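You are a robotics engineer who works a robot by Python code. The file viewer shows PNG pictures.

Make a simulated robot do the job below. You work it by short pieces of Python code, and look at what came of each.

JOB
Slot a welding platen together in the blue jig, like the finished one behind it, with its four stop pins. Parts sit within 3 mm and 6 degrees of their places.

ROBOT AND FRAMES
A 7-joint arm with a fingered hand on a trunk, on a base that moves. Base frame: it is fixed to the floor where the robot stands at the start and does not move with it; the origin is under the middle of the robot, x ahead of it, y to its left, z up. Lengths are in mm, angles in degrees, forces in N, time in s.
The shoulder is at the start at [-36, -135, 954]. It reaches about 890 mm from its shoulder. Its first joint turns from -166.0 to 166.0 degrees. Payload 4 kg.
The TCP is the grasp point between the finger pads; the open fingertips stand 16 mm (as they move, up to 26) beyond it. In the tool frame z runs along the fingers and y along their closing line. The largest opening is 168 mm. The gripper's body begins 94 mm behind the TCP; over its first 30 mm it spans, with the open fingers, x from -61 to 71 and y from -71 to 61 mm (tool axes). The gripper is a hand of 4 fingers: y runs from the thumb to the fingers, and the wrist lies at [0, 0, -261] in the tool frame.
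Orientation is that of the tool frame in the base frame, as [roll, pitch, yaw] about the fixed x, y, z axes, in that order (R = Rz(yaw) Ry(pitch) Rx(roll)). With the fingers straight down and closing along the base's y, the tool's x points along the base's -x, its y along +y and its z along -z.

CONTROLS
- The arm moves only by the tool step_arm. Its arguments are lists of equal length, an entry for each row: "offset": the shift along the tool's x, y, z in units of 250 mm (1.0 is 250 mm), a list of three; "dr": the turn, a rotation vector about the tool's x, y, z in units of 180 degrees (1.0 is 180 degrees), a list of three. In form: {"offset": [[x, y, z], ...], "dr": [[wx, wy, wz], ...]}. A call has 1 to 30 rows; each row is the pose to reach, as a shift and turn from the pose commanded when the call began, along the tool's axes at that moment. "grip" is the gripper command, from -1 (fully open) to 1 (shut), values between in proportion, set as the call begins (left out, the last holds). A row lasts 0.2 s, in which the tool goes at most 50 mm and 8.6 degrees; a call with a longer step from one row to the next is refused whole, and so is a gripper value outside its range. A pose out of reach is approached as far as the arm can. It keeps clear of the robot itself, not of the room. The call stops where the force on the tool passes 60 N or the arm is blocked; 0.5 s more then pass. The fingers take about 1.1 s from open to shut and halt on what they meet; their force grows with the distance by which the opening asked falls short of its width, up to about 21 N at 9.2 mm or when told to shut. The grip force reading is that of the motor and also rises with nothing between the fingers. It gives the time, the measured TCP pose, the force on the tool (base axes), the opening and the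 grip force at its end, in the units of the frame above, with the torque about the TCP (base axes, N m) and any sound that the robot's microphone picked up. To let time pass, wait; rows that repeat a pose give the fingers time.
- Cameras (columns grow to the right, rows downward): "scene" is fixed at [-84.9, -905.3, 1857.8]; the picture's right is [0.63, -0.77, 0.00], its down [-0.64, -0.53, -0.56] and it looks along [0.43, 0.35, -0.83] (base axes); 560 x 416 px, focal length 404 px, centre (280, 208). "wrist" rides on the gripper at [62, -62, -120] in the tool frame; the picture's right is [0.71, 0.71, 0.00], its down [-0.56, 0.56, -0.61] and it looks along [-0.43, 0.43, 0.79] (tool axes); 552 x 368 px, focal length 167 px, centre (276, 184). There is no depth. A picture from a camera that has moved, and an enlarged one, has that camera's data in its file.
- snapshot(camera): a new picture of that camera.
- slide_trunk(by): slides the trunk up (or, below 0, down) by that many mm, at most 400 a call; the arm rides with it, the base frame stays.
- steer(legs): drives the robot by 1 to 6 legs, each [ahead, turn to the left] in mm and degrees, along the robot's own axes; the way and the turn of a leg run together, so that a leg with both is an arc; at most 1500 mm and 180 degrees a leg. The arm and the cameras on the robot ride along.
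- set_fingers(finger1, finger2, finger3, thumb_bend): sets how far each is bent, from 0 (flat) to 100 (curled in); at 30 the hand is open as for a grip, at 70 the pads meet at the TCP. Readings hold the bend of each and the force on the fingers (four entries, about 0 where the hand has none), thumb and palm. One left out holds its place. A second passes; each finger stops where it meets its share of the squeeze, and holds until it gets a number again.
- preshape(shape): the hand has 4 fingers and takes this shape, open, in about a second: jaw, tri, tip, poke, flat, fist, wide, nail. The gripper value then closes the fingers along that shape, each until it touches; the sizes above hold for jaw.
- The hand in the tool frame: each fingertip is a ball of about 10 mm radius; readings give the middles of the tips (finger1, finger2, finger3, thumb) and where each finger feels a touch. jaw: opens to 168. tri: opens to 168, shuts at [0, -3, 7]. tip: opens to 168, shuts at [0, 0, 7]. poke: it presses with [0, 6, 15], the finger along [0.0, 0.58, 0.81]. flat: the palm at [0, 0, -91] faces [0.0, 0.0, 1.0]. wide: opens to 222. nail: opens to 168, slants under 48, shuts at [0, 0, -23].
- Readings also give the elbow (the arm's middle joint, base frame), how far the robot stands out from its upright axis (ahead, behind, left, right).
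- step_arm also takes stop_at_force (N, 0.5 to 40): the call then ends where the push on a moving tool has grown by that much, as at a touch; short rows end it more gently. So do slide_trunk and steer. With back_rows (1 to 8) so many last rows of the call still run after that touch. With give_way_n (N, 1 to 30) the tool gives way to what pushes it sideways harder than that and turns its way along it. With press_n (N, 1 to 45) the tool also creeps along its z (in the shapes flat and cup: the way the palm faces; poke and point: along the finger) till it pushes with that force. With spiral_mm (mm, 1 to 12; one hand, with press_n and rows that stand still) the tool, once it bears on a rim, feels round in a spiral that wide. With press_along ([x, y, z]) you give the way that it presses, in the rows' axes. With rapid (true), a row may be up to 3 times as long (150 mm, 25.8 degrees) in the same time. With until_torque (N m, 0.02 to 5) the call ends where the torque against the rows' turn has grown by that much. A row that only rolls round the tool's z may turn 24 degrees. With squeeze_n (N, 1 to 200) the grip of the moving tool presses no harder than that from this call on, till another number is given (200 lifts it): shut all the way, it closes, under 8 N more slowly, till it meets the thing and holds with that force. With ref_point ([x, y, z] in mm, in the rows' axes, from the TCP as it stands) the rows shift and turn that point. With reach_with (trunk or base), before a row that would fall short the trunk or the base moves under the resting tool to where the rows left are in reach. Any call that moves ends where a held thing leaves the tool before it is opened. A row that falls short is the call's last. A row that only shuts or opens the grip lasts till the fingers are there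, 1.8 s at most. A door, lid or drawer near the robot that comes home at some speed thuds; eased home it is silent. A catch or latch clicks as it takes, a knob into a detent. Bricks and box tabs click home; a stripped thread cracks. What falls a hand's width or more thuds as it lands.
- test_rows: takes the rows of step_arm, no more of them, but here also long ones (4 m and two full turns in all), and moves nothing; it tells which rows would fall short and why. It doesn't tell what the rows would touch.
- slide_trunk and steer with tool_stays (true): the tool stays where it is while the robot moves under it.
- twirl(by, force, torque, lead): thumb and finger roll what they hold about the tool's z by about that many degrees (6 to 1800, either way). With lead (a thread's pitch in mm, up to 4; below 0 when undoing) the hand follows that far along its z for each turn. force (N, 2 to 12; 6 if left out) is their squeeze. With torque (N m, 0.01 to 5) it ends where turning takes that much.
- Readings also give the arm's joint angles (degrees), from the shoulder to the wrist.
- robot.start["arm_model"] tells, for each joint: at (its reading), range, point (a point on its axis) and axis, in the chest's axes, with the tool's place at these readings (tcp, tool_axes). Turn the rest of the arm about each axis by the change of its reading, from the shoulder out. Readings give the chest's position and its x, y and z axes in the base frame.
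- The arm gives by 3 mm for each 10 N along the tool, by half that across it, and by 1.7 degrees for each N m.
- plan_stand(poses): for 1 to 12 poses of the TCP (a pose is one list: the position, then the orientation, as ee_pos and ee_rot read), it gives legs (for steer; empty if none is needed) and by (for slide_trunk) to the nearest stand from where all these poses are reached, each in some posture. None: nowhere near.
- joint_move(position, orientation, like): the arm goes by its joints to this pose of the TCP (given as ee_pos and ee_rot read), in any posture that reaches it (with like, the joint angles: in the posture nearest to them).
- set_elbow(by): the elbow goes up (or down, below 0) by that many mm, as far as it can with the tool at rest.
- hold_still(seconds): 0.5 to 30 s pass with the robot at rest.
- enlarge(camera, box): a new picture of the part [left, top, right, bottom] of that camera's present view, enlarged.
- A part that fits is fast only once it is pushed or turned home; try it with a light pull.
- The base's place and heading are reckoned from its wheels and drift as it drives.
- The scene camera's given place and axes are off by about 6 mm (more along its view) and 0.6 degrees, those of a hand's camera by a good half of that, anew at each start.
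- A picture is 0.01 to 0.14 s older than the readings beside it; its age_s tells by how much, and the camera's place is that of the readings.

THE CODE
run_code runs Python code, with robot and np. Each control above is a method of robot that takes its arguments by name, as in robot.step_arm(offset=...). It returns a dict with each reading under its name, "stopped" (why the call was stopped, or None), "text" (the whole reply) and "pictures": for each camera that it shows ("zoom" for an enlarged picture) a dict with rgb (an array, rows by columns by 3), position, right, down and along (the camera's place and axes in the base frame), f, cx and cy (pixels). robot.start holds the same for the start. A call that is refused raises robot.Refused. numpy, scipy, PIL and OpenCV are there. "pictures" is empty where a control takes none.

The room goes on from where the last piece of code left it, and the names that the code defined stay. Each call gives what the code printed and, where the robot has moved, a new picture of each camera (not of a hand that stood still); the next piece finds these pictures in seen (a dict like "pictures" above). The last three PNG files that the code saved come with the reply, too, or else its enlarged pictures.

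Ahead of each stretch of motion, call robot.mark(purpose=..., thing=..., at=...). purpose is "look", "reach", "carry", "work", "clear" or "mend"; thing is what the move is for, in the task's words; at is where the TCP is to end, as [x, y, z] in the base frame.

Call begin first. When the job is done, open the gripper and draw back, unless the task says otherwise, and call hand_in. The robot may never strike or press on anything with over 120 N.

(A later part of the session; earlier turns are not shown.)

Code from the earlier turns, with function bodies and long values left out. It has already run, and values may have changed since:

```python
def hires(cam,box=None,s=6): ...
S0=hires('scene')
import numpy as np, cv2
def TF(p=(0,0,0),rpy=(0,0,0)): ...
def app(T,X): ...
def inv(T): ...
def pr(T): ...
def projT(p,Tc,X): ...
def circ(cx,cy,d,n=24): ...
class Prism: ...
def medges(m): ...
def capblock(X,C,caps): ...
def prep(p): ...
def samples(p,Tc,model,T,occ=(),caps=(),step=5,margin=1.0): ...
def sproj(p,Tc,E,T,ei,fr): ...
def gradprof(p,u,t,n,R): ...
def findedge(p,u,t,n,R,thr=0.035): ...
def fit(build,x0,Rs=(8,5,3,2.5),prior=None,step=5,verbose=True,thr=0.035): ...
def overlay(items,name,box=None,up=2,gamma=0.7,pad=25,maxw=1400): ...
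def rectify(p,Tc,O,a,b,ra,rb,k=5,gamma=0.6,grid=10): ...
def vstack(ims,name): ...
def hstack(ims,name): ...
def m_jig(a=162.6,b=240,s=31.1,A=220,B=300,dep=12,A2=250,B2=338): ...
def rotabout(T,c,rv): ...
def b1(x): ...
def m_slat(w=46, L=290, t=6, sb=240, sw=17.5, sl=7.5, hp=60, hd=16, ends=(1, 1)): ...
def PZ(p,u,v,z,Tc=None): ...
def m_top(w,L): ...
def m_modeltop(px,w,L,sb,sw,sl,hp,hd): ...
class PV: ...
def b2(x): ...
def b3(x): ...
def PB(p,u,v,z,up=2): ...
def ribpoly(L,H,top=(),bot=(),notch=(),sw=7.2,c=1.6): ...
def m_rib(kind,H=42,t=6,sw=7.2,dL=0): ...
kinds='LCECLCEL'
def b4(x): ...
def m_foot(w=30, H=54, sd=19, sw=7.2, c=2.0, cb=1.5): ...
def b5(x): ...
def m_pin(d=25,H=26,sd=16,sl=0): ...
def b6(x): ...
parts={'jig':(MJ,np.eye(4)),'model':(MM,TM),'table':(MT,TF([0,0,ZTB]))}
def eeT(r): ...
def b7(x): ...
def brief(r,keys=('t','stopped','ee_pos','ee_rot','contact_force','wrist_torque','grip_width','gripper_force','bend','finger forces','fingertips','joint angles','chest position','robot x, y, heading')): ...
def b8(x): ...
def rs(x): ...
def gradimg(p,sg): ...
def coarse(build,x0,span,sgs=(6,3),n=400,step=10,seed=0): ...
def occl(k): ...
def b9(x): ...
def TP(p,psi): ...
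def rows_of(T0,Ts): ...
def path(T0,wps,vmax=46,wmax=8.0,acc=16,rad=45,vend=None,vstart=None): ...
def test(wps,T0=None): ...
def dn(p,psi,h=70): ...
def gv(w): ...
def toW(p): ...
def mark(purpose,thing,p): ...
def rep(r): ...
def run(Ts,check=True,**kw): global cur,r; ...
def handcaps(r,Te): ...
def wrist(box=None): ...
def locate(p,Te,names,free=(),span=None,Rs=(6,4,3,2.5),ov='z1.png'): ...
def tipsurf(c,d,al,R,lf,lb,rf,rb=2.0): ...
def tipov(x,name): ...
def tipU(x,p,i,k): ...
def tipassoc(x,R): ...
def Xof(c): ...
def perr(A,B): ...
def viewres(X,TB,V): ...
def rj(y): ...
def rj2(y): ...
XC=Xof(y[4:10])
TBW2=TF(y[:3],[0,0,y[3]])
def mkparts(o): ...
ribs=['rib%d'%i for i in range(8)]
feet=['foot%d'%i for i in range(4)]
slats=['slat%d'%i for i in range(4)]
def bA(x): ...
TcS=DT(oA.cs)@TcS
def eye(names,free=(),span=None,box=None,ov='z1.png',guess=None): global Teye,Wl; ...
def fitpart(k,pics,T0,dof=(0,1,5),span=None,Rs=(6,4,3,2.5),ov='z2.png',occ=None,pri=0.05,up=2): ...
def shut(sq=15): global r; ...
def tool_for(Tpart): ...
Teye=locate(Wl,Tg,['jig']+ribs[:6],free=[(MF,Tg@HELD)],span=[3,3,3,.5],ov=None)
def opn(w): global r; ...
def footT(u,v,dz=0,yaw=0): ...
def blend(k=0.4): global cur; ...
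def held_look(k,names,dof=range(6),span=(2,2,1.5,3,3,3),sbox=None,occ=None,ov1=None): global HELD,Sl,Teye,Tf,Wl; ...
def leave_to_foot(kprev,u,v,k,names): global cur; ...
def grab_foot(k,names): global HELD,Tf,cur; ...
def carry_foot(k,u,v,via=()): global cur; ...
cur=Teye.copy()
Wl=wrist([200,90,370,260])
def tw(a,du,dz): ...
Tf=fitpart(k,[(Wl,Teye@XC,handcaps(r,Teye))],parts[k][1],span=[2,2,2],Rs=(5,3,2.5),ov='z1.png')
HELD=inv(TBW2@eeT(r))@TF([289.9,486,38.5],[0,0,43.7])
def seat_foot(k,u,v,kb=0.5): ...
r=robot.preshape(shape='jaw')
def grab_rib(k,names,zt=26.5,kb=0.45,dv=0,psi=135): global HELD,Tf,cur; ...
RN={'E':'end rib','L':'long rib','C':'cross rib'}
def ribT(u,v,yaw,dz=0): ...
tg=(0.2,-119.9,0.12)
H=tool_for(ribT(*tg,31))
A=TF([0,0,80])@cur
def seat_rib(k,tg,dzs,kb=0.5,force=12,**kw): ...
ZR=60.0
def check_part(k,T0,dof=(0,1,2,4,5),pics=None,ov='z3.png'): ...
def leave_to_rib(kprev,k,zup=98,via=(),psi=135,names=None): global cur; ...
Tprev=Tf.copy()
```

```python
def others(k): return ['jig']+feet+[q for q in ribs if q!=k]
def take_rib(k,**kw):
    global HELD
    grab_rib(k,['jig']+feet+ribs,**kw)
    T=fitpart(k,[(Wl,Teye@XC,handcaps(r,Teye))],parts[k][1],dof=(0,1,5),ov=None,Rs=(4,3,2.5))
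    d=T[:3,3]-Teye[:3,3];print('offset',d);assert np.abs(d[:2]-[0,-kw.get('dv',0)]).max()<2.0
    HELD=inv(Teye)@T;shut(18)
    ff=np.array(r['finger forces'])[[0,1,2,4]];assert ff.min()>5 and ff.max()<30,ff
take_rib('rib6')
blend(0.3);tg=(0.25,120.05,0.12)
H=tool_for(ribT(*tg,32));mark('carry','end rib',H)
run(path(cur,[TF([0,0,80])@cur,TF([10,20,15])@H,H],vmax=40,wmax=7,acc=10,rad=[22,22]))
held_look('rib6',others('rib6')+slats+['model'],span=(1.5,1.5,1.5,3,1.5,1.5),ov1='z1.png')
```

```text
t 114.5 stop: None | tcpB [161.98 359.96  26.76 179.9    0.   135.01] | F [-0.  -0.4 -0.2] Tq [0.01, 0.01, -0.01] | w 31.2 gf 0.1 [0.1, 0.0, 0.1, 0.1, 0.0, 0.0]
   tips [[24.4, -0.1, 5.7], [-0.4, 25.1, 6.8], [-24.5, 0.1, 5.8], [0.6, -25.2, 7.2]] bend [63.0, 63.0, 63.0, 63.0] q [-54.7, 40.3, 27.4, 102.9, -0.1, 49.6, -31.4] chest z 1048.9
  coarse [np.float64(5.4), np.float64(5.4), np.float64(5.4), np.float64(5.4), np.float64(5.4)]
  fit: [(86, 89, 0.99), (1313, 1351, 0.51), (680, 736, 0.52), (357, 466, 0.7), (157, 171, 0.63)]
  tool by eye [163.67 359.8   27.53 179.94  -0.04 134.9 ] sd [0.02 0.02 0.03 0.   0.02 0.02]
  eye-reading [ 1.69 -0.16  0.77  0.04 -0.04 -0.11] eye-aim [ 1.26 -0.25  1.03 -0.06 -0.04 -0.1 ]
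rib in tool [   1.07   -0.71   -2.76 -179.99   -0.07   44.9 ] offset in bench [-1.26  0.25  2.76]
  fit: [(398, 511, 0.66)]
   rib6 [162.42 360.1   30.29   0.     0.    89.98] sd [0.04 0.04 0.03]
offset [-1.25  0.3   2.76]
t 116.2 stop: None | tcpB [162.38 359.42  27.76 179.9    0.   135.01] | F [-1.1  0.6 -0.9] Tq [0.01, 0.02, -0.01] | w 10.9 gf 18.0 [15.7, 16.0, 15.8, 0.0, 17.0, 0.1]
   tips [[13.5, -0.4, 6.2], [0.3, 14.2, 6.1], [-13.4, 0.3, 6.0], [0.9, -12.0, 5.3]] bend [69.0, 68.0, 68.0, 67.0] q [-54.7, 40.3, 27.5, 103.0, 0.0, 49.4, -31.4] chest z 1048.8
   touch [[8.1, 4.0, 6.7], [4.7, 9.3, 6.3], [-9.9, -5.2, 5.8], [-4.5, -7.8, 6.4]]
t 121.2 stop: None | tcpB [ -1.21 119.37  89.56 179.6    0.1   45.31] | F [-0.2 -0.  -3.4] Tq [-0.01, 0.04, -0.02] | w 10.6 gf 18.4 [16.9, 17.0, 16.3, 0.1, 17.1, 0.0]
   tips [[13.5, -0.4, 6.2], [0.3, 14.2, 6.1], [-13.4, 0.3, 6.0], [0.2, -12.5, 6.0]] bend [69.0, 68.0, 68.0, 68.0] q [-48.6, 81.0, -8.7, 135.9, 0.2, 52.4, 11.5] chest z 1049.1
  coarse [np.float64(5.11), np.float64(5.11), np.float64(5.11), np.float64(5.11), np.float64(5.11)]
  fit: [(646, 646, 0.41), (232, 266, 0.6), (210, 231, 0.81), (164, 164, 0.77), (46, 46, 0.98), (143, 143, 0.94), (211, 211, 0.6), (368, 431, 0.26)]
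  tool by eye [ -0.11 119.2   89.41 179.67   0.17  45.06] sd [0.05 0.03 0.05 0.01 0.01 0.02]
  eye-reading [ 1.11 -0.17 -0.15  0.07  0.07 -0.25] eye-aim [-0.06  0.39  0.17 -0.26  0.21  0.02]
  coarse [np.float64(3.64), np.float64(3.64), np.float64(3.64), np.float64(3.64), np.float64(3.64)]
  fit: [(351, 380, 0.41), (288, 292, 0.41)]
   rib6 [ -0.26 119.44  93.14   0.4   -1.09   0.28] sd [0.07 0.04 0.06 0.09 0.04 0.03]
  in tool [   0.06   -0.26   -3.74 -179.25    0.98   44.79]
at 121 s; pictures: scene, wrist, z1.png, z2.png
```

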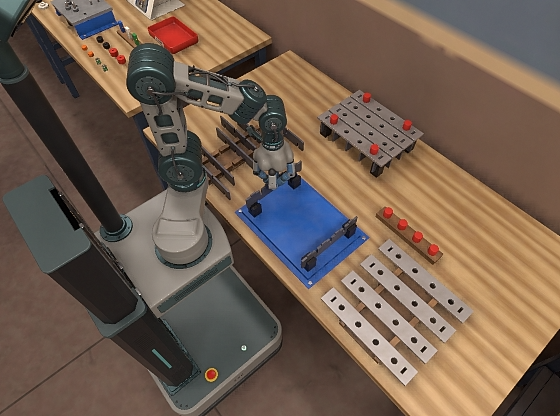

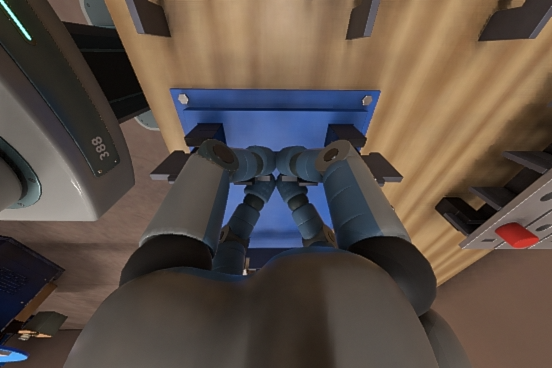

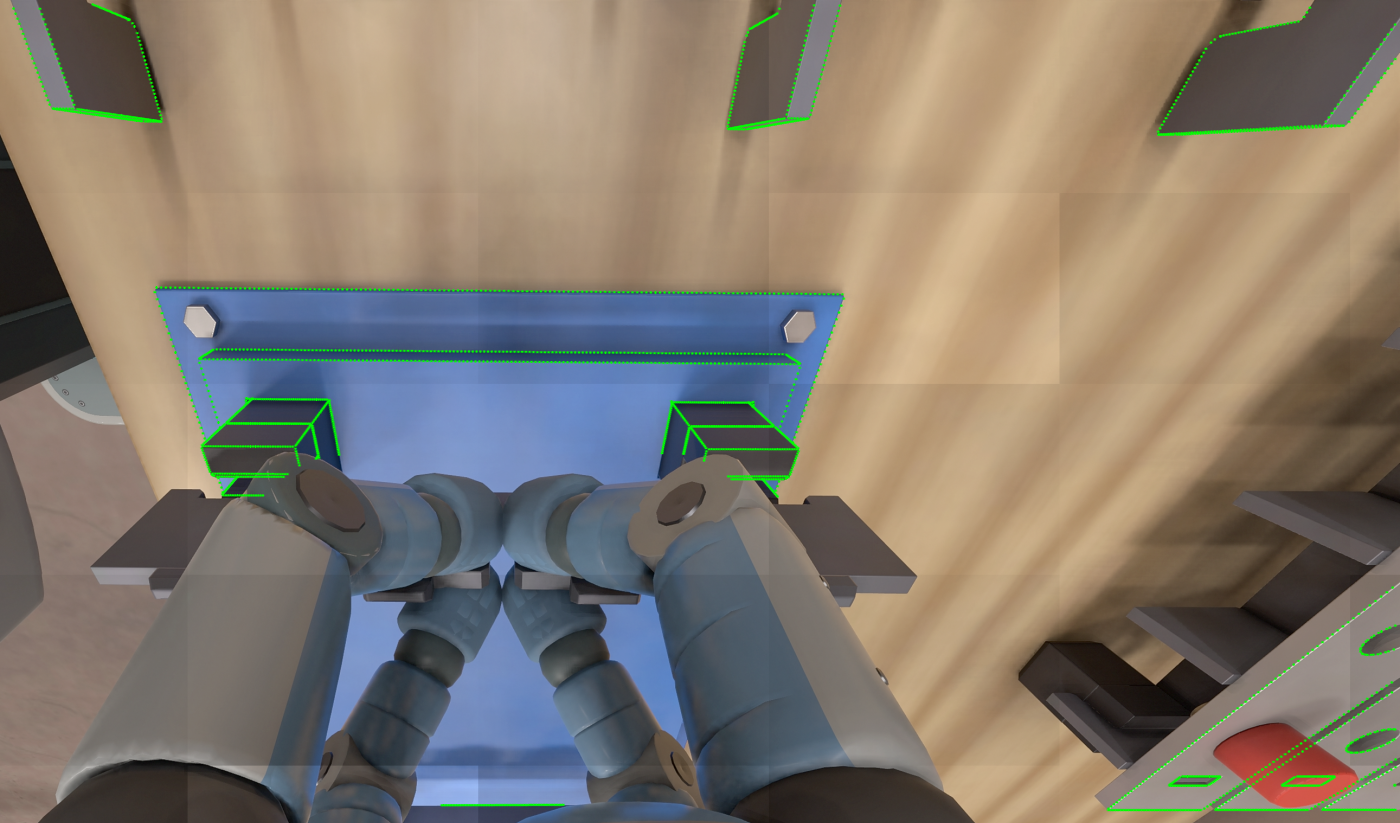

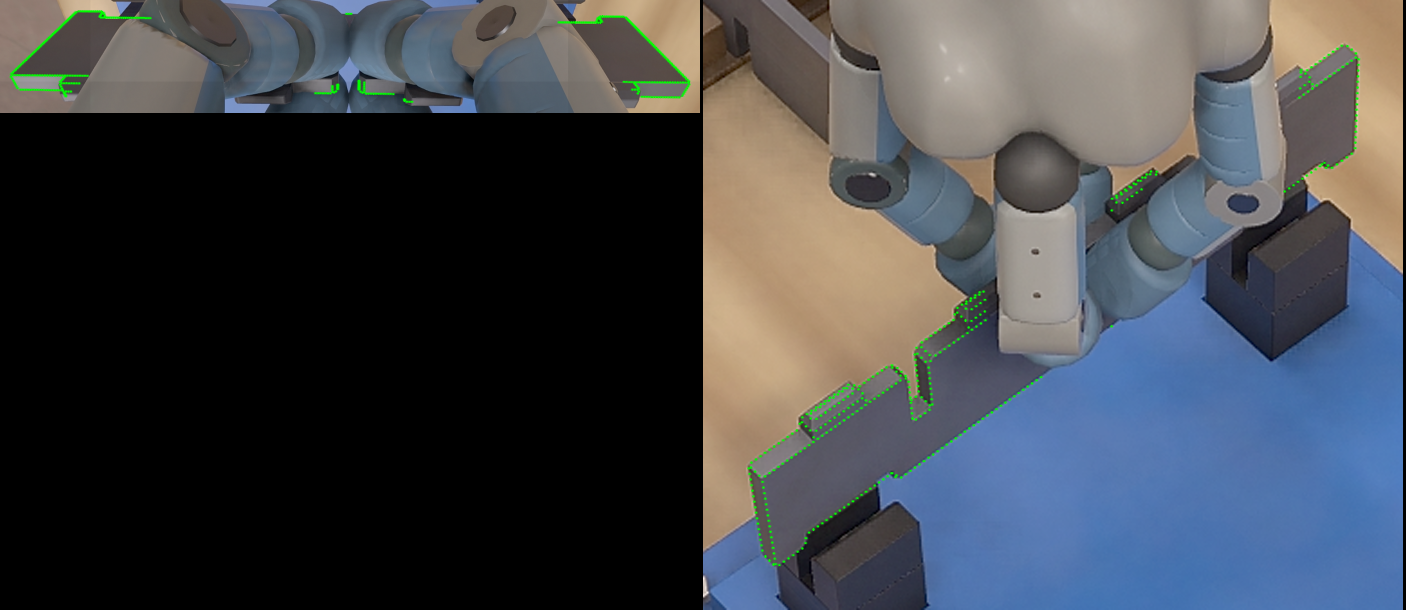

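```python
seat_rib('rib6',tg,(28,23.5,19,14,9.5,5.5,2,-1.0))
held_look('rib6',others('rib6')+['model'],span=(1.5,1.5,1.5,3,1.5,1.5))
```

```text
t 123.3 stop: None | tcpB [ -0.81 119.95  56.46 180.     1.1   45.11] | F [-1.3 -0.2  1.1] Tq [-0.03, 0.03, 0.01] | w 10.7 gf 18.3 [19.2, 20.1, 18.0, 0.0, 18.9, 0.0]
   tips [[13.5, -0.4, 6.2], [0.0, 12.5, 6.5], [-13.4, 0.3, 6.0], [0.2, -12.5, 6.0]] bend [69.0, 68.0, 68.0, 67.0] q [-48.4, 79.1, -3.3, 138.4, 1.6, 45.2, 12.3] chest z 1049.2
   rib by reading [ -0.9  120.22  60.19  -0.02  -0.2    0.33]
  coarse [np.float64(5.18), np.float64(5.18), np.float64(5.18), np.float64(5.18), np.float64(5.18)]
  fit: [(630, 630, 0.64), (184, 240, 0.88), (178, 208, 0.81), (164, 164, 0.35), (125, 133, 0.48), (47, 70, 0.44), (185, 215, 0.33)]
  tool by eye [  0.38 119.31  56.33 179.99   1.44  44.93] sd [0.04 0.02 0.04 0.01 0.01 0.03]
  eye-reading [ 1.19 -0.63 -0.13 -0.01  0.34 -0.19] eye-aim [ 0.05 -0.47  1.06 -0.17  0.21  0.02]
  coarse [np.float64(3.8), np.float64(3.8), np.float64(3.8), np.float64(3.8), np.float64(3.8)]
  fit: [(258, 280, 0.31), (241, 248, 0.36)]
   rib6 [  0.18 119.54  60.24  -0.23   0.07   0.14] sd [0.07 0.05 0.07 0.14 0.05 0.03]
  in tool [  -0.07   -0.3    -3.92 -179.21    0.94   44.79]
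at 123 s; pictures: scene, wrist, z2.png
```

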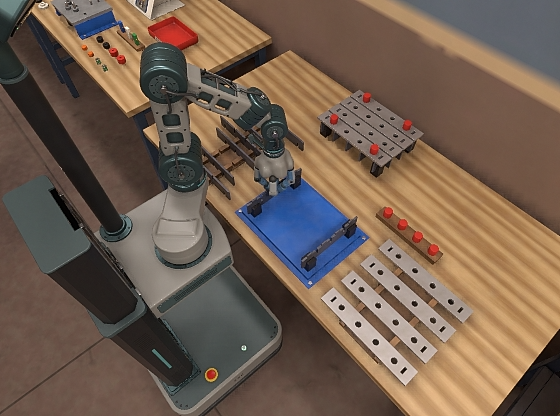

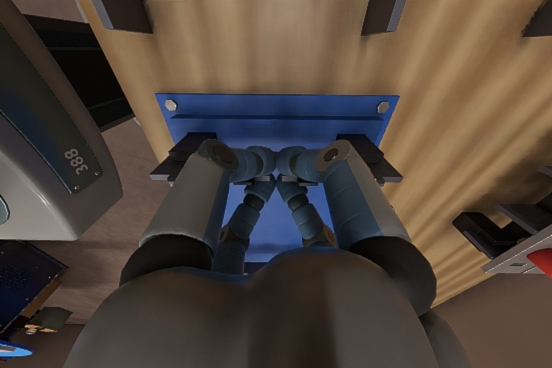

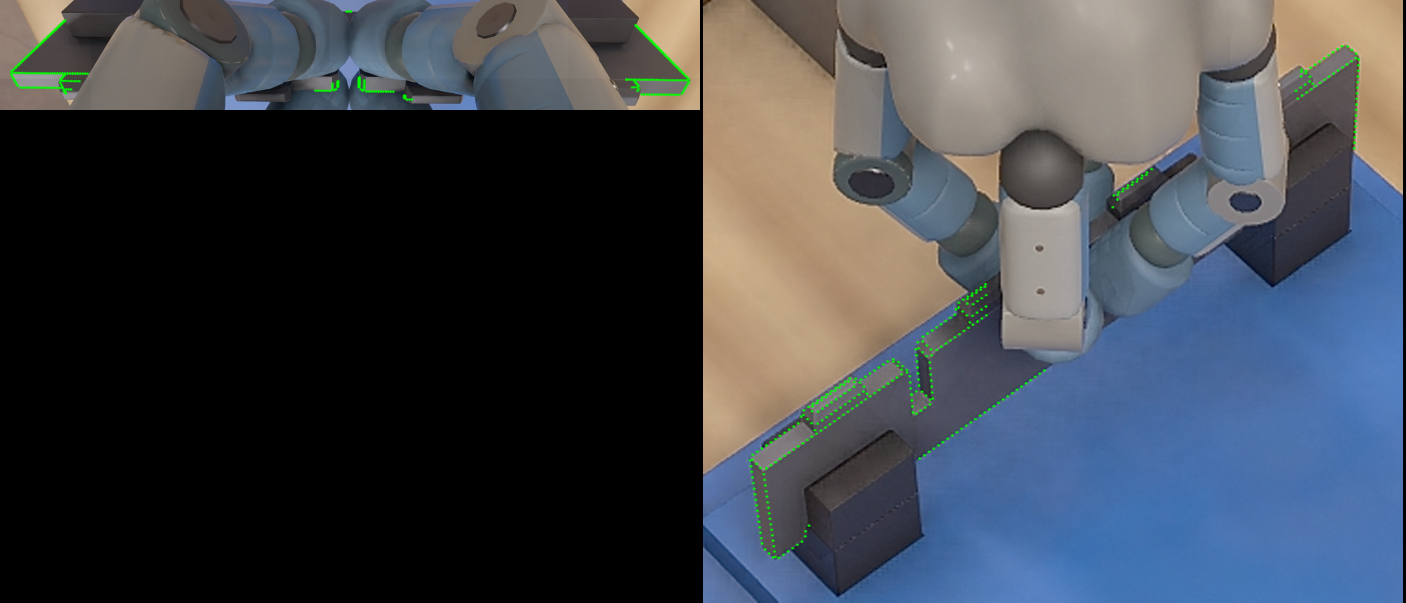

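```python
blend(0.3);Tprev=Tf.copy()
leave_to_rib('rib6','rib4')
check_part('rib6',Tprev,dof=(0,1,4,5))
print('rib0 test');test([TP([72.5,360,26],135),TP([72.5,360,120],135),TP([0,0,120],135),TP([0,0,56],135),TP([0,0,110],135),TP([-107.5,360,90],135),TP([-107.5,360,26],135),TP([-107.5,360,120],135),TP([-54,0,120],135),TP([-54,0,56],135)])
```

```text
t 124.9 stop: None | tcpB [ -0.68 120.38  56.46 180.     1.1   45.21] | F [ 0.1 -0.5  0.1] Tq [-0.02, -0.02, 0.02] | w 32.6 gf 0.0 [0.0, 0.1, 0.1, 0.0, 0.0, 0.1]
   tips [[25.0, -0.6, 6.0], [-0.2, 24.8, 6.2], [-25.2, -0.3, 5.7], [-0.4, -24.9, 6.0]] bend [63.0, 63.0, 63.0, 62.0] q [-48.4, 79.1, -3.4, 138.4, 1.5, 45.3, 12.2] chest z 1049.1
t 128.6 stop: None | tcpB [  71.5   360.38   62.06 -179.9    -0.1   135.21] | F [ 1.3  0.2 -0.4] Tq [-0.03, 0.04, -0.01] | w 32.3 gf 0.1 [0.1, 0.0, 0.0, 0.0, 0.0, 0.0]
   tips [[25.0, -0.6, 6.0], [0.0, 23.8, 7.2], [-25.2, -0.3, 5.7], [-0.4, -24.9, 6.0]] bend [63.0, 63.0, 63.0, 62.0] q [-63.4, 48.3, 10.5, 120.0, -0.1, 49.7, -30.7] chest z 1049.0
  coarse [np.float64(5.16), np.float64(5.16), np.float64(5.16), np.float64(5.16), np.float64(5.16)]
  fit: [(449, 451, 0.53), (326, 328, 0.8), (633, 680, 0.32), (438, 468, 0.39), (118, 118, 0.36), (241, 315, 1.49), (209, 209, 0.23)]
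  tool by eye [  71.93  360.51   62.35 -179.97   -0.06  135.02] sd [0.03 0.04 0.04 0.01 0.01 0.02]
  eye-reading [ 0.43  0.13  0.29 -0.07  0.04 -0.19] eye-aim [-0.53  0.46  0.35  0.03 -0.06  0.02]
  fit: [(480, 486, 0.29)]
   rib6 [  0.36 119.79  60.24  -0.23   0.11   0.29] sd [0.13 0.08 0.22 0.12]
rib0 test
every row is in reach
at 129 s; pictures: scene, wrist, z1.png, z3.png
```

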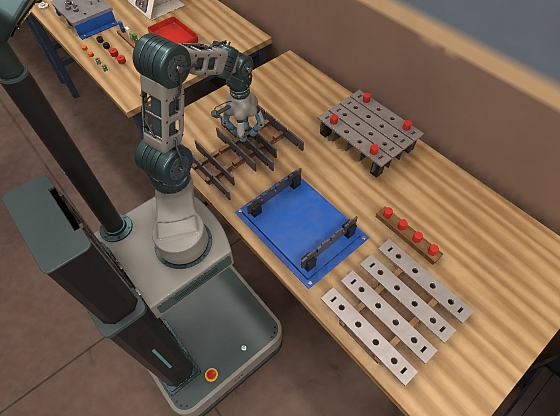

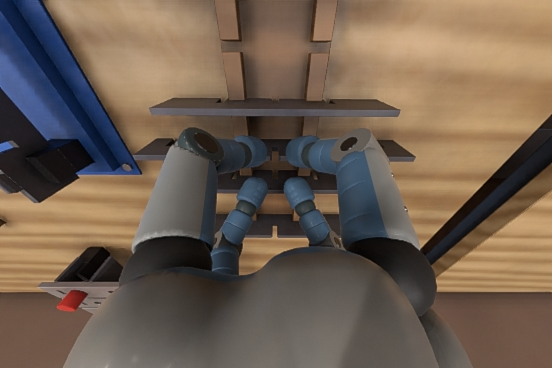

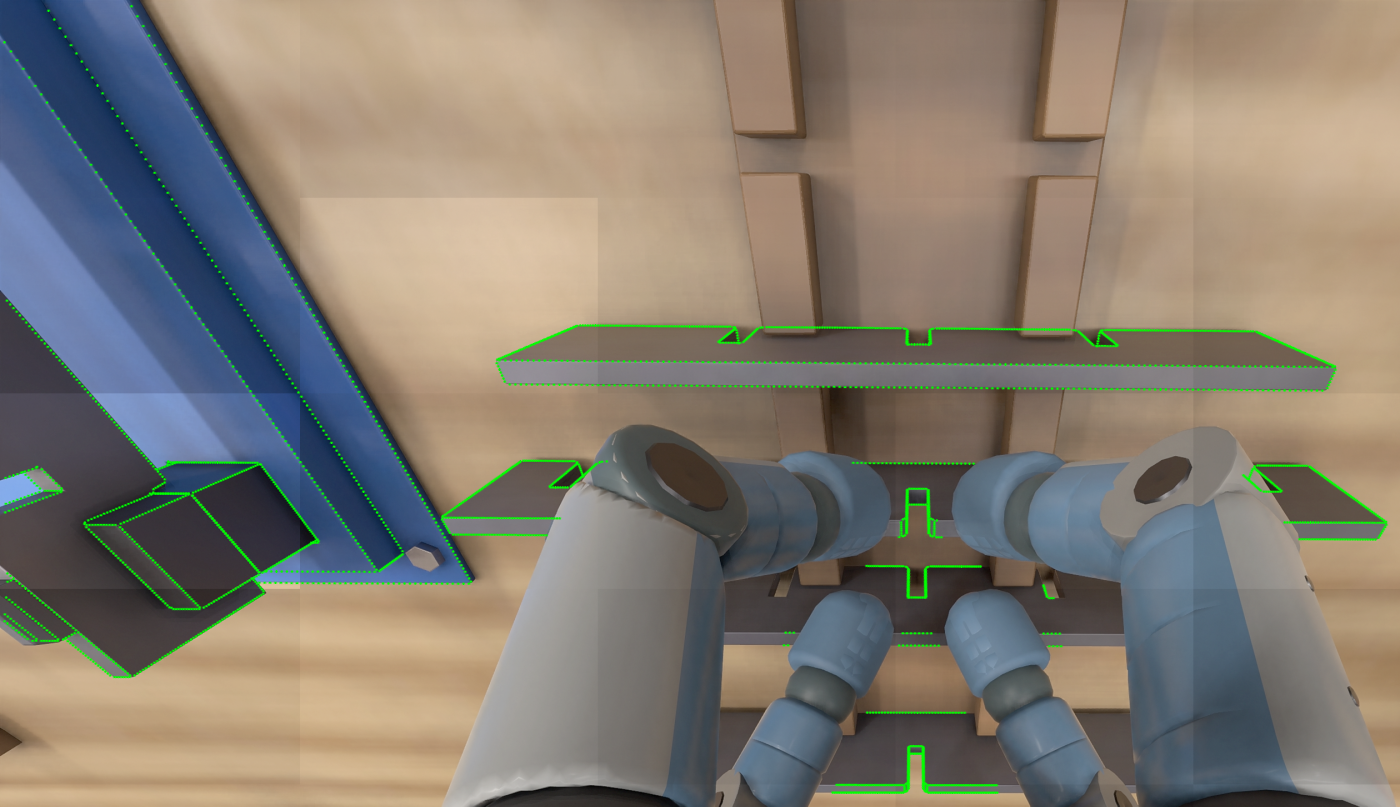

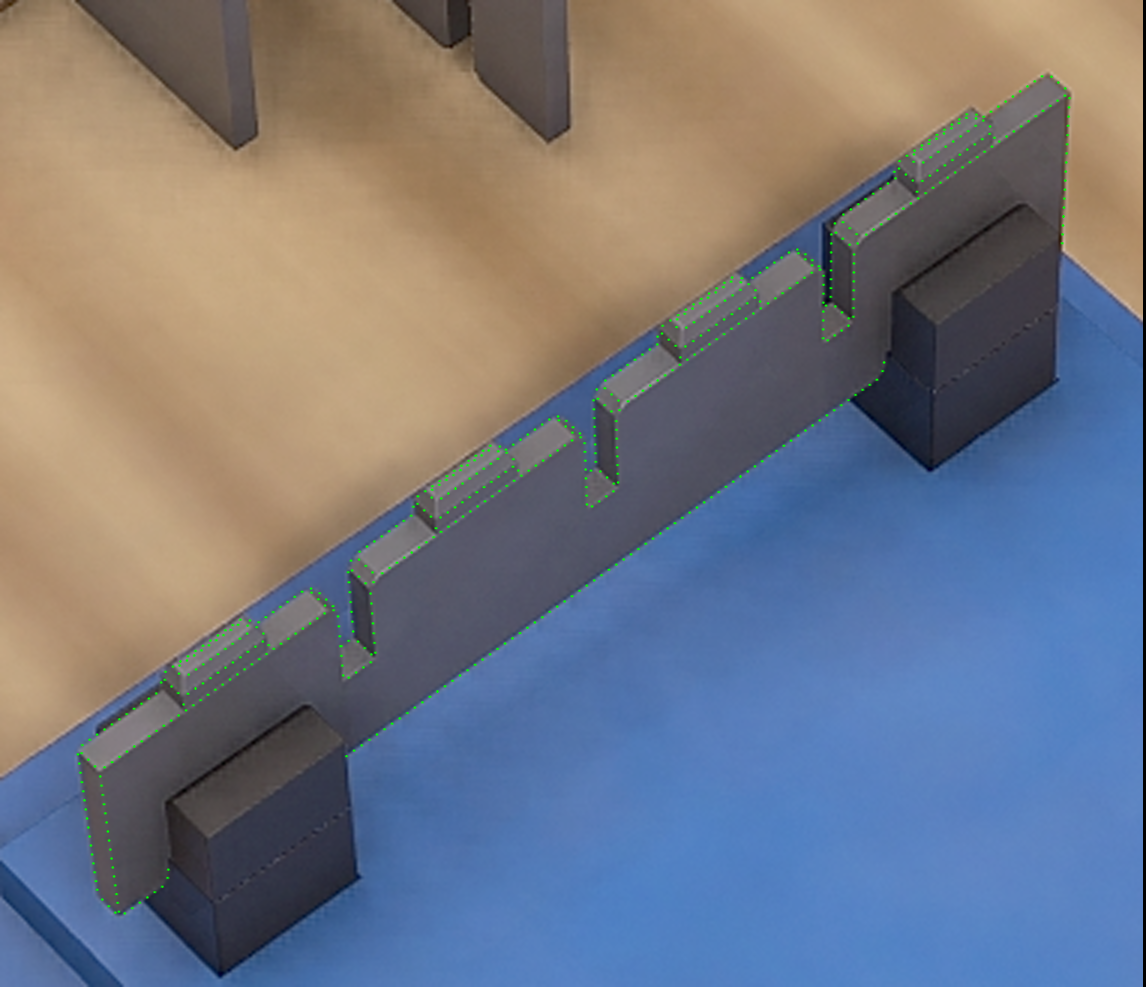

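```python
def carry_long(k,tg):
    blend(0.3);H=tool_for(ribT(*tg,49));mark('carry','long rib',H)
    d=cur[:2,3]-H[:2,3];d/=np.linalg.norm(d)
    run(path(cur,[TF([0,0,102])@cur,TF([d[0]*4,d[1]*4,24])@H,H],vmax=42,wmax=7,acc=10,rad=[28,18]))
    held_look(k,others(k)+['model'],span=(1.5,1.5,1.5,3,1.5,1.5),ov1='z1.png')
take_rib('rib4')
tg=(0.35,0.1,90.0)
carry_long('rib4',tg)
```

```text
t 129.7 stop: None | tcpB [ 70.75 359.43  27.76 180.    -0.1  135.21] | F [0.1 0.  0.6] Tq [0.01, 0.03, -0.04] | w 32.3 gf 0.0 [0.1, 0.0, 0.0, 0.1, 0.0, 0.1]
   tips [[25.0, -0.6, 6.0], [0.0, 23.8, 7.2], [-25.2, -0.3, 5.7], [-0.4, -24.9, 6.0]] bend [63.0, 63.0, 63.0, 62.0] q [-63.0, 47.9, 15.0, 122.1, -0.2, 42.9, -30.7] chest z 1049.0
  coarse [np.float64(5.03), np.float64(5.03), np.float64(5.03), np.float64(5.03), np.float64(5.03)]
  fit: [(393, 399, 0.66), (245, 245, 0.37), (676, 731, 0.37), (697, 705, 0.38), (108, 125, 0.25), (64, 68, 0.27), (153, 185, 0.4)]
  tool by eye [ 73.26 360.01  27.73 179.92  -0.1  135.01] sd [0.02 0.03 0.03 0.01 0.01 0.01]
  eye-reading [ 2.51  0.58 -0.03 -0.08  0.   -0.21] eye-aim [ 0.8  -0.04  1.23 -0.08 -0.1   0.01]
rib in tool [  0.6   -0.54  -2.56 179.98  -0.12  45.01] offset in bench [-0.8   0.04  2.56]
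  fit: [(747, 765, 0.31)]
   rib4 [ 72.45 360.13  30.29   0.     0.    89.98] sd [0.04 0.02 0.01]
offset [-0.81  0.12  2.56]
t 131.0 stop: None | tcpB [ 70.73 359.53  27.46 180.    -0.1  135.21] | F [-0.   0.7 -0.1] Tq [0.04, -0.03, -0.01] | w 13.4 gf 18.1 [4.7, 5.9, 4.4, 0.0, 5.1, 0.0]
   tips [[15.2, 0.0, 5.7], [0.5, 13.8, 5.3], [-13.7, -0.4, 6.0], [0.2, -15.1, 6.0]] bend [68.0, 68.0, 68.0, 66.0] q [-63.1, 48.0, 15.1, 122.1, -0.2, 42.9, -30.7] chest z 1049.0
   touch [[10.7, 4.8, 6.3], [5.2, 9.4, 5.9], [-9.6, -5.7, 6.5], [-5.0, -10.2, 6.3]]
Traceback (most recent call last):
  File "code78", line 7, in <module>
    take_rib('rib4')
    ~~~~~~~~^^^^^^^^
  File "code75", line 9, in take_rib
    ff=np.array(r['finger forces'])[[0,1,2,4]];assert ff.min()>5 and ff.max()<30,ff
                                                      ^^^^^^^^^^^^^^^^^^^^^^^^^^
AssertionError: [4.7 5.9 4.4 5.1]
at 131 s; pictures: scene, wrist, z1.png
```

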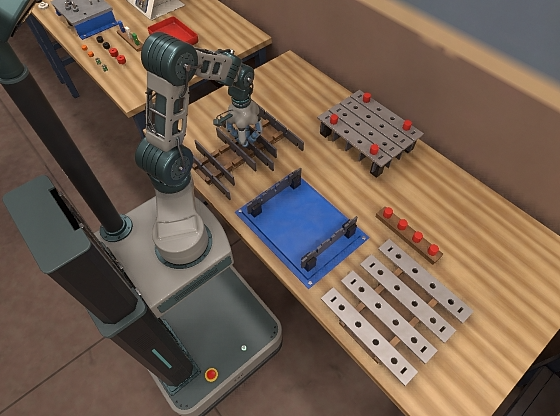

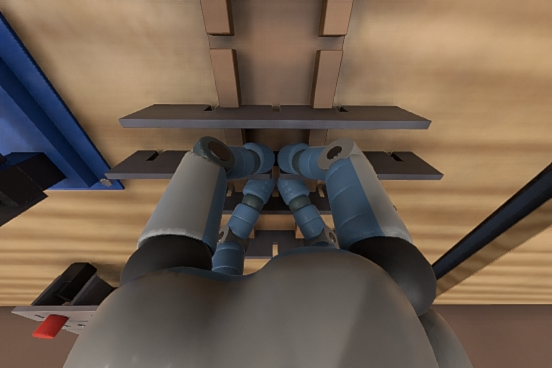

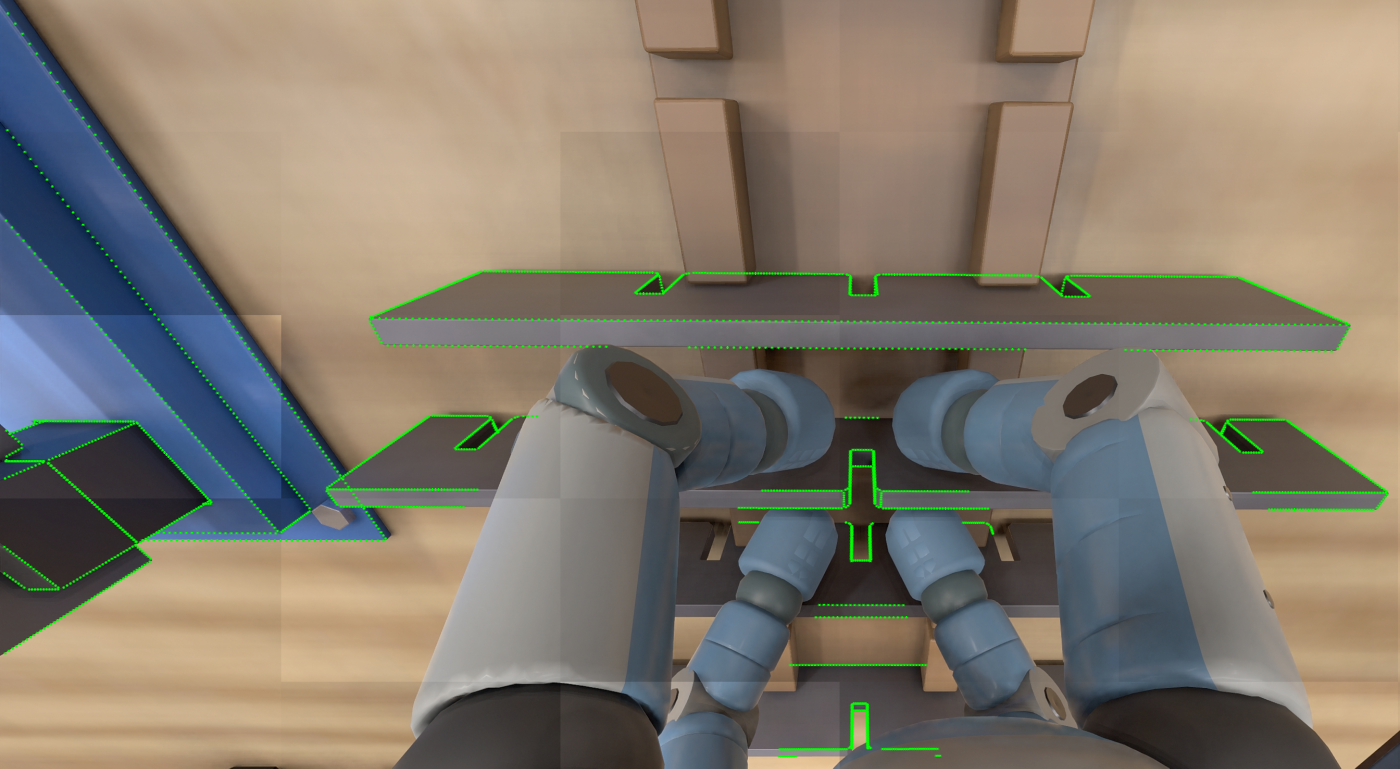

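```python
def firm(sq=18,idx=(0,1,2,4),need=10):
    global r
    for i in range(3):
        ff=np.array(r['finger forces'])[list(idx)]
        if ff.min()>need: break
        r=robot.hold_still(seconds=0.5);print('  forces',r['finger forces'])
    ff=np.array(r['finger forces'])[list(idx)];assert ff.min()>need*0.8 and ff.max()<32,ff
def take_rib(k,**kw):
    global HELD
    kw.setdefault('zt',25.8)
    grab_rib(k,['jig']+feet+ribs,**kw)
    T=fitpart(k,[(Wl,Teye@XC,handcaps(r,Teye))],parts[k][1],dof=(0,1,5),ov=None,Rs=(4,3,2.5))
    d=T[:3,3]-Teye[:3,3];print('offset',d);assert np.abs(d[:2]-[0,-kw.get('dv',0)]).max()<2.0
    HELD=inv(Teye)@T;shut(18);firm()
firm()
carry_long('rib4',(0.35,0.1,90.0))
```

```text
forces [14.1, 16.7, 14.1, 0.0, 15.5, 0.0]
t 134.9 stop: None | tcpB [ -0.28  -0.94 104.86 179.8   -0.1  135.21] | F [ 0.2 -0.3 -5.5] Tq [0.01, 0.03, 0.0] | w 12.7 gf 18.4 [15.6, 16.6, 15.3, 0.0, 15.7, 0.1]
   tips [[14.1, 0.0, 4.4], [0.1, 13.4, 5.8], [-12.7, -0.6, 5.0], [0.9, -15.0, 5.3]] bend [69.0, 69.0, 69.0, 67.0] q [-26.8, 76.8, -6.0, 129.5, -0.3, 56.6, -95.6] chest z 1048.9
  coarse [np.float64(4.71), np.float64(4.71), np.float64(4.71), np.float64(4.71), np.float64(4.71)]
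  fit: [(329, 349, 1.06), (262, 265, 0.45), (260, 266, 0.66), (276, 280, 0.38), (276, 279, 0.46), (582, 720, 0.46), (422, 486, 0.29), (578, 644, 0.22), (622, 708, 0.84), (389, 420, 0.31)]
  tool by eye [  1.02  -0.27 105.4  179.76  -0.21 135.04] sd [0.03 0.02 0.03 0.   0.01 0.02]
  eye-reading [ 1.3   0.66  0.54 -0.04 -0.11 -0.17] eye-aim [-0.14 -0.25 -1.04 -0.16 -0.11  0.01]
  coarse [np.float64(4.65), np.float64(4.65), np.float64(4.65), np.float64(4.65), np.float64(4.65)]
  fit: [(641, 649, 0.27), (353, 360, 0.13)]
   rib4 [  0.18  -0.47 108.56   0.21   0.24  90.31] sd [0.08 0.04 0.06 0.06 0.03 0.02]
  in tool [   0.47   -0.72   -3.16 -179.76   -0.56   44.72]
at 135 s; pictures: scene, wrist, z1.png, z2.png
```

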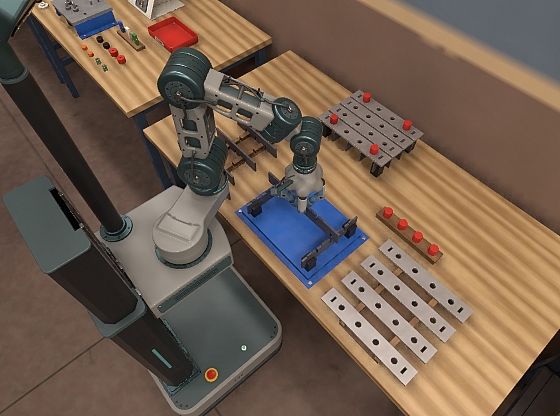

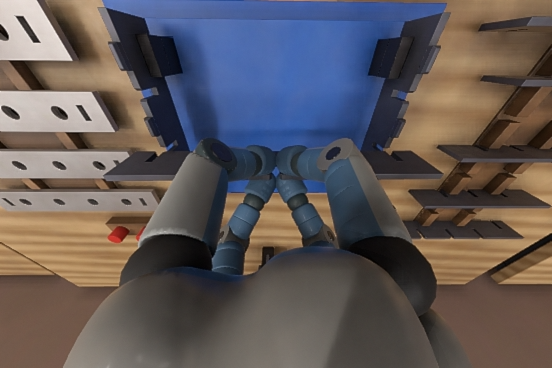

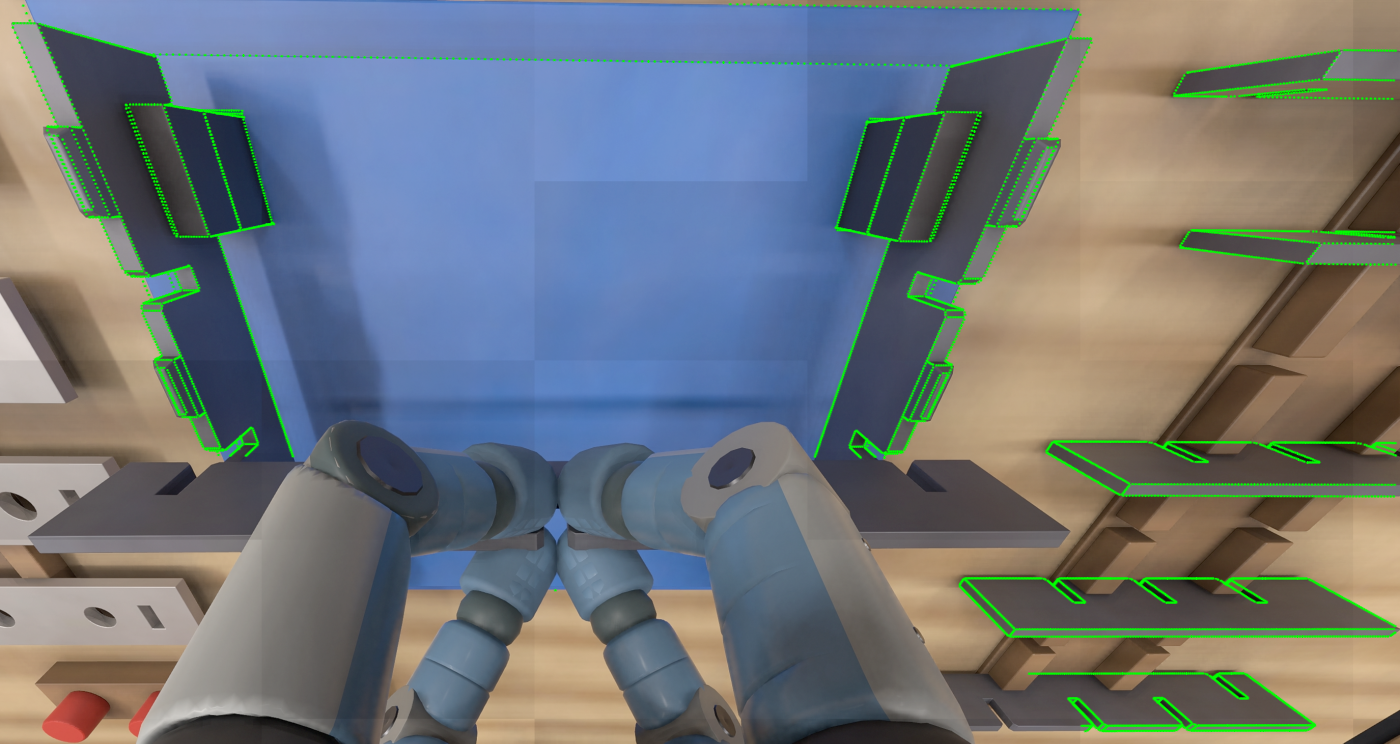

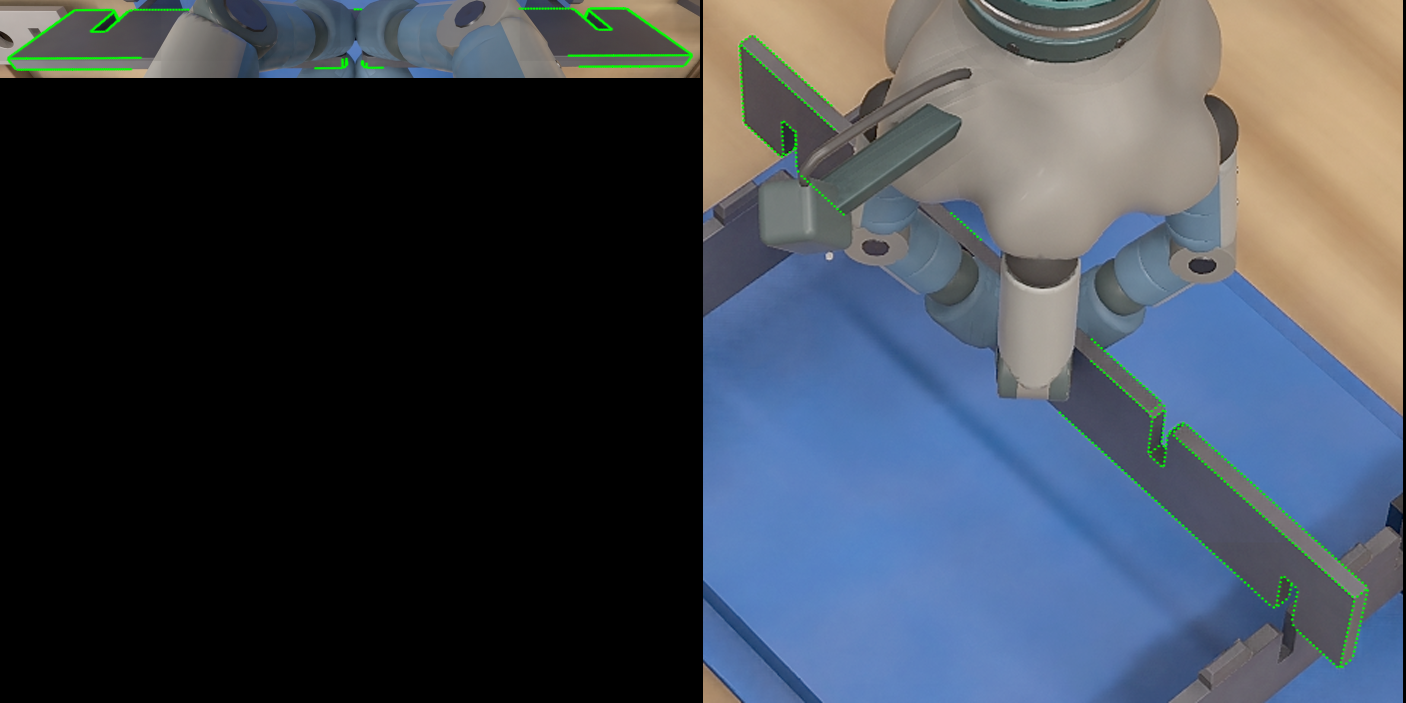

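```python
DZ=(45,40,35,30,25,21,17,12,7,3,-1.0)
seat_rib('rib4',(0.35,0.1,90.0),DZ)
held_look('rib4',others('rib4')+['model'],span=(1.5,1.5,1.5,3,1.5,1.5))
```

```text
t 137.5 stop: stopped in row 11: the force on the tool changed by as much as was asked; the commanded pose now lies on the row's line, as far along as the tool got | tcpB [ -0.76  -0.51  66.66 179.4   -0.2  134.71] | F [-1.8  1.  -4.9] Tq [0.03, 0.01, 0.06] | w 12.3 gf 18.0 [19.5, 18.3, 17.6, 0.0, 17.7, 0.1]
   tips [[12.5, -0.4, 5.4], [0.1, 13.4, 5.8], [-12.7, -0.6, 5.0], [-0.1, -13.1, 4.8]] bend [69.0, 69.0, 69.0, 67.0] q [-26.1, 76.4, -1.4, 133.5, -0.9, 48.1, -95.1] chest z 1048.9
   rib by reading [-1.62 -0.72 69.81 -0.04 -0.01 89.99]
  coarse [np.float64(4.49), np.float64(4.49), np.float64(4.49), np.float64(4.49), np.float64(4.49)]
  fit: [(263, 293, 0.57), (290, 293, 0.58), (234, 296, 0.64), (74, 76, 0.25), (102, 102, 0.32), (537, 723, 0.5), (335, 374, 0.26), (503, 586, 0.27), (486, 681, 0.79), (452, 491, 0.41)]
  tool by eye [  1.81  -0.26  66.25 179.32  -0.19 134.5 ] sd [0.02 0.02 0.02 0.   0.01 0.02]
  eye-reading [ 2.57  0.26 -0.41 -0.08  0.01 -0.22] eye-aim [ 0.61 -0.57 10.41 -0.12  0.04 -0.23]
  coarse [np.float64(4.32), np.float64(4.32), np.float64(4.32), np.float64(4.31), np.float64(4.31)]
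  fit: [(478, 494, 0.26), (300, 307, 0.5)]
   rib4 [ 1.03 -0.73 69.28  0.68 -1.05 89.98] sd [0.11 0.04 0.06 0.09 0.04 0.03]
  in tool [   0.22   -0.85   -3.03 -178.96    0.43   44.52]
at 138 s; pictures: scene, wrist, z2.png
```

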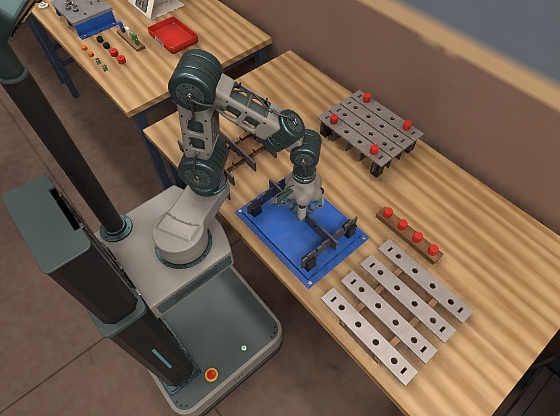

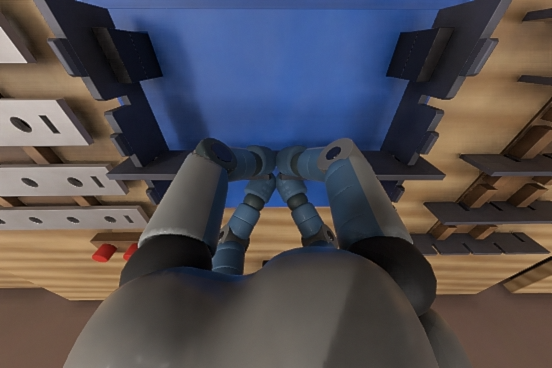

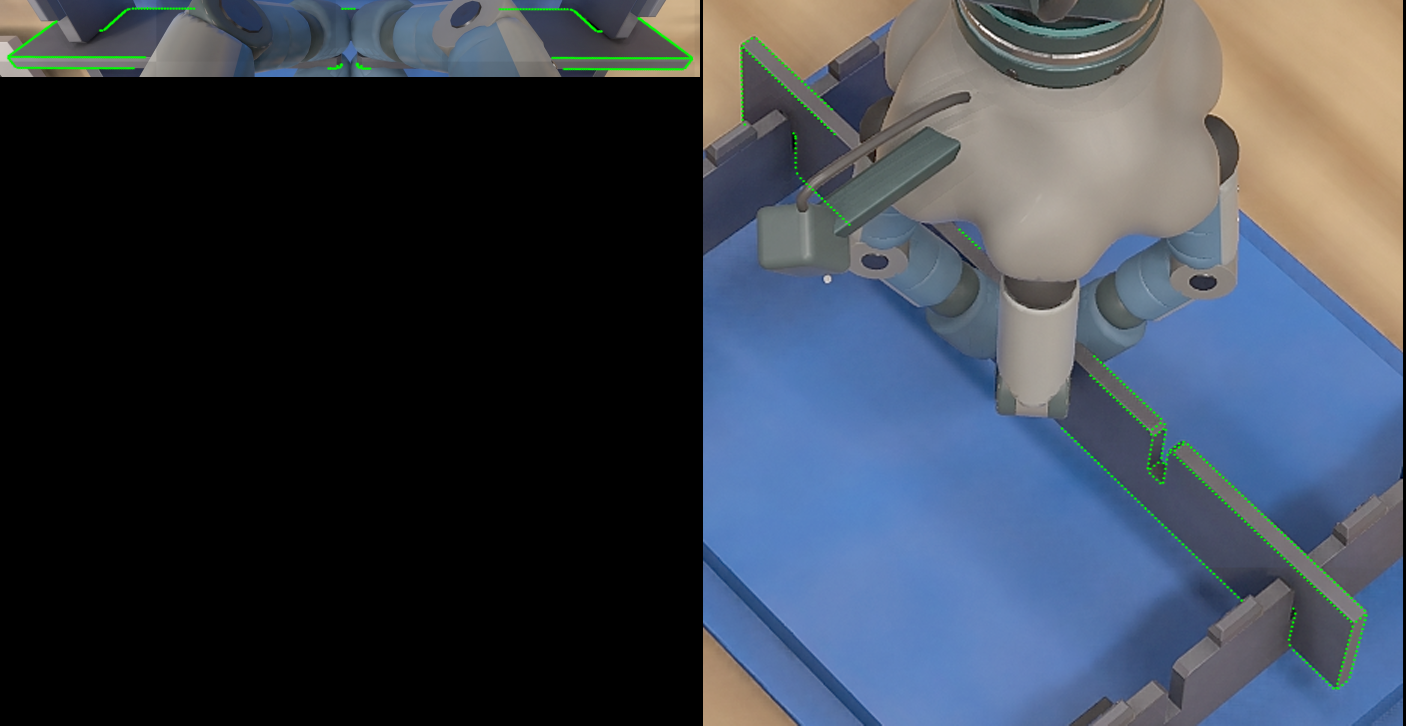

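```python
Sl=hires('scene',[235,160,370,285]);caps=handcaps(r,Teye);pics=[(Wl,Teye@XC,caps),(Sl,TcS,caps)]
for k in('rib2','rib6'):
    T=fitpart(k,pics,parts[k][1],dof=range(6),ov=None,Rs=(5,3,2.5))
for k in feet: fitpart(k,pics,parts[k][1],dof=range(6),ov=None,Rs=(4,3,2.5))
u=projT(Wl,Teye@XC,[[0,-120,50],[0,120,50]])
ims=[]
for c in u:
    im=Wl['rgb'][int(c[1]-170):int(c[1]+170),int(c[0]-175):int(c[0]+175)];ims.append(cv2.resize((255*(im/255.)**.55).astype(np.uint8),None,fx=2,fy=2,interpolation=cv2.INTER_CUBIC))
hstack(ims,'z1.png')
u=projT(Sl,TcS,[[0,-120,50],[0,120,50]]);ims=[]
for c in u:
    im=Sl['rgb'][int(c[1]-65):int(c[1]+65),int(c[0]-70):int(c[0]+70)];ims.append(cv2.resize((255*(im/255.)**.6).astype(np.uint8),None,fx=5,fy=5,interpolation=cv2.INTER_CUBIC))
hstack(ims,'z2.png')
```

```text
fit: [(589, 777, 0.2), (466, 480, 0.35)]
   rib2 [   0.44 -119.73   59.68   -0.05    0.04    0.23] sd [0.02 0.05 0.06 0.06 0.04 0.03]
  fit: [(633, 782, 0.28), (293, 307, 0.43)]
   rib6 [  0.44 120.09  59.84   0.28   0.09   0.12] sd [0.03 0.08 0.09 0.06 0.05 0.05]
  fit: [(306, 309, 0.37), (108, 124, 0.56)]
   foot0 [-80.97 119.43  42.24   0.36   0.08   0.13] sd [0.05 0.18 0.25 0.17 0.11 0.2 ]
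  fit: [(308, 310, 0.4), (151, 152, 0.29)]
   foot1 [ -80.52 -120.23   41.91    0.48    0.17    0.26] sd [0.05 0.08 0.11 0.17 0.1  0.19]
  fit: [(130, 130, 0.17)]
   foot2 [  82.9  -118.53   38.71    0.5    -0.53    0.16] sd [4.51 2.75 8.33 0.88 1.46 0.7 ]
  fit: []
   foot3 [ 81.01 119.86  42.1    0.     0.     0.36] sd [40. 40. 40. 40. 40. 40.]
at 138 s; pictures: z1.png, z2.png
```

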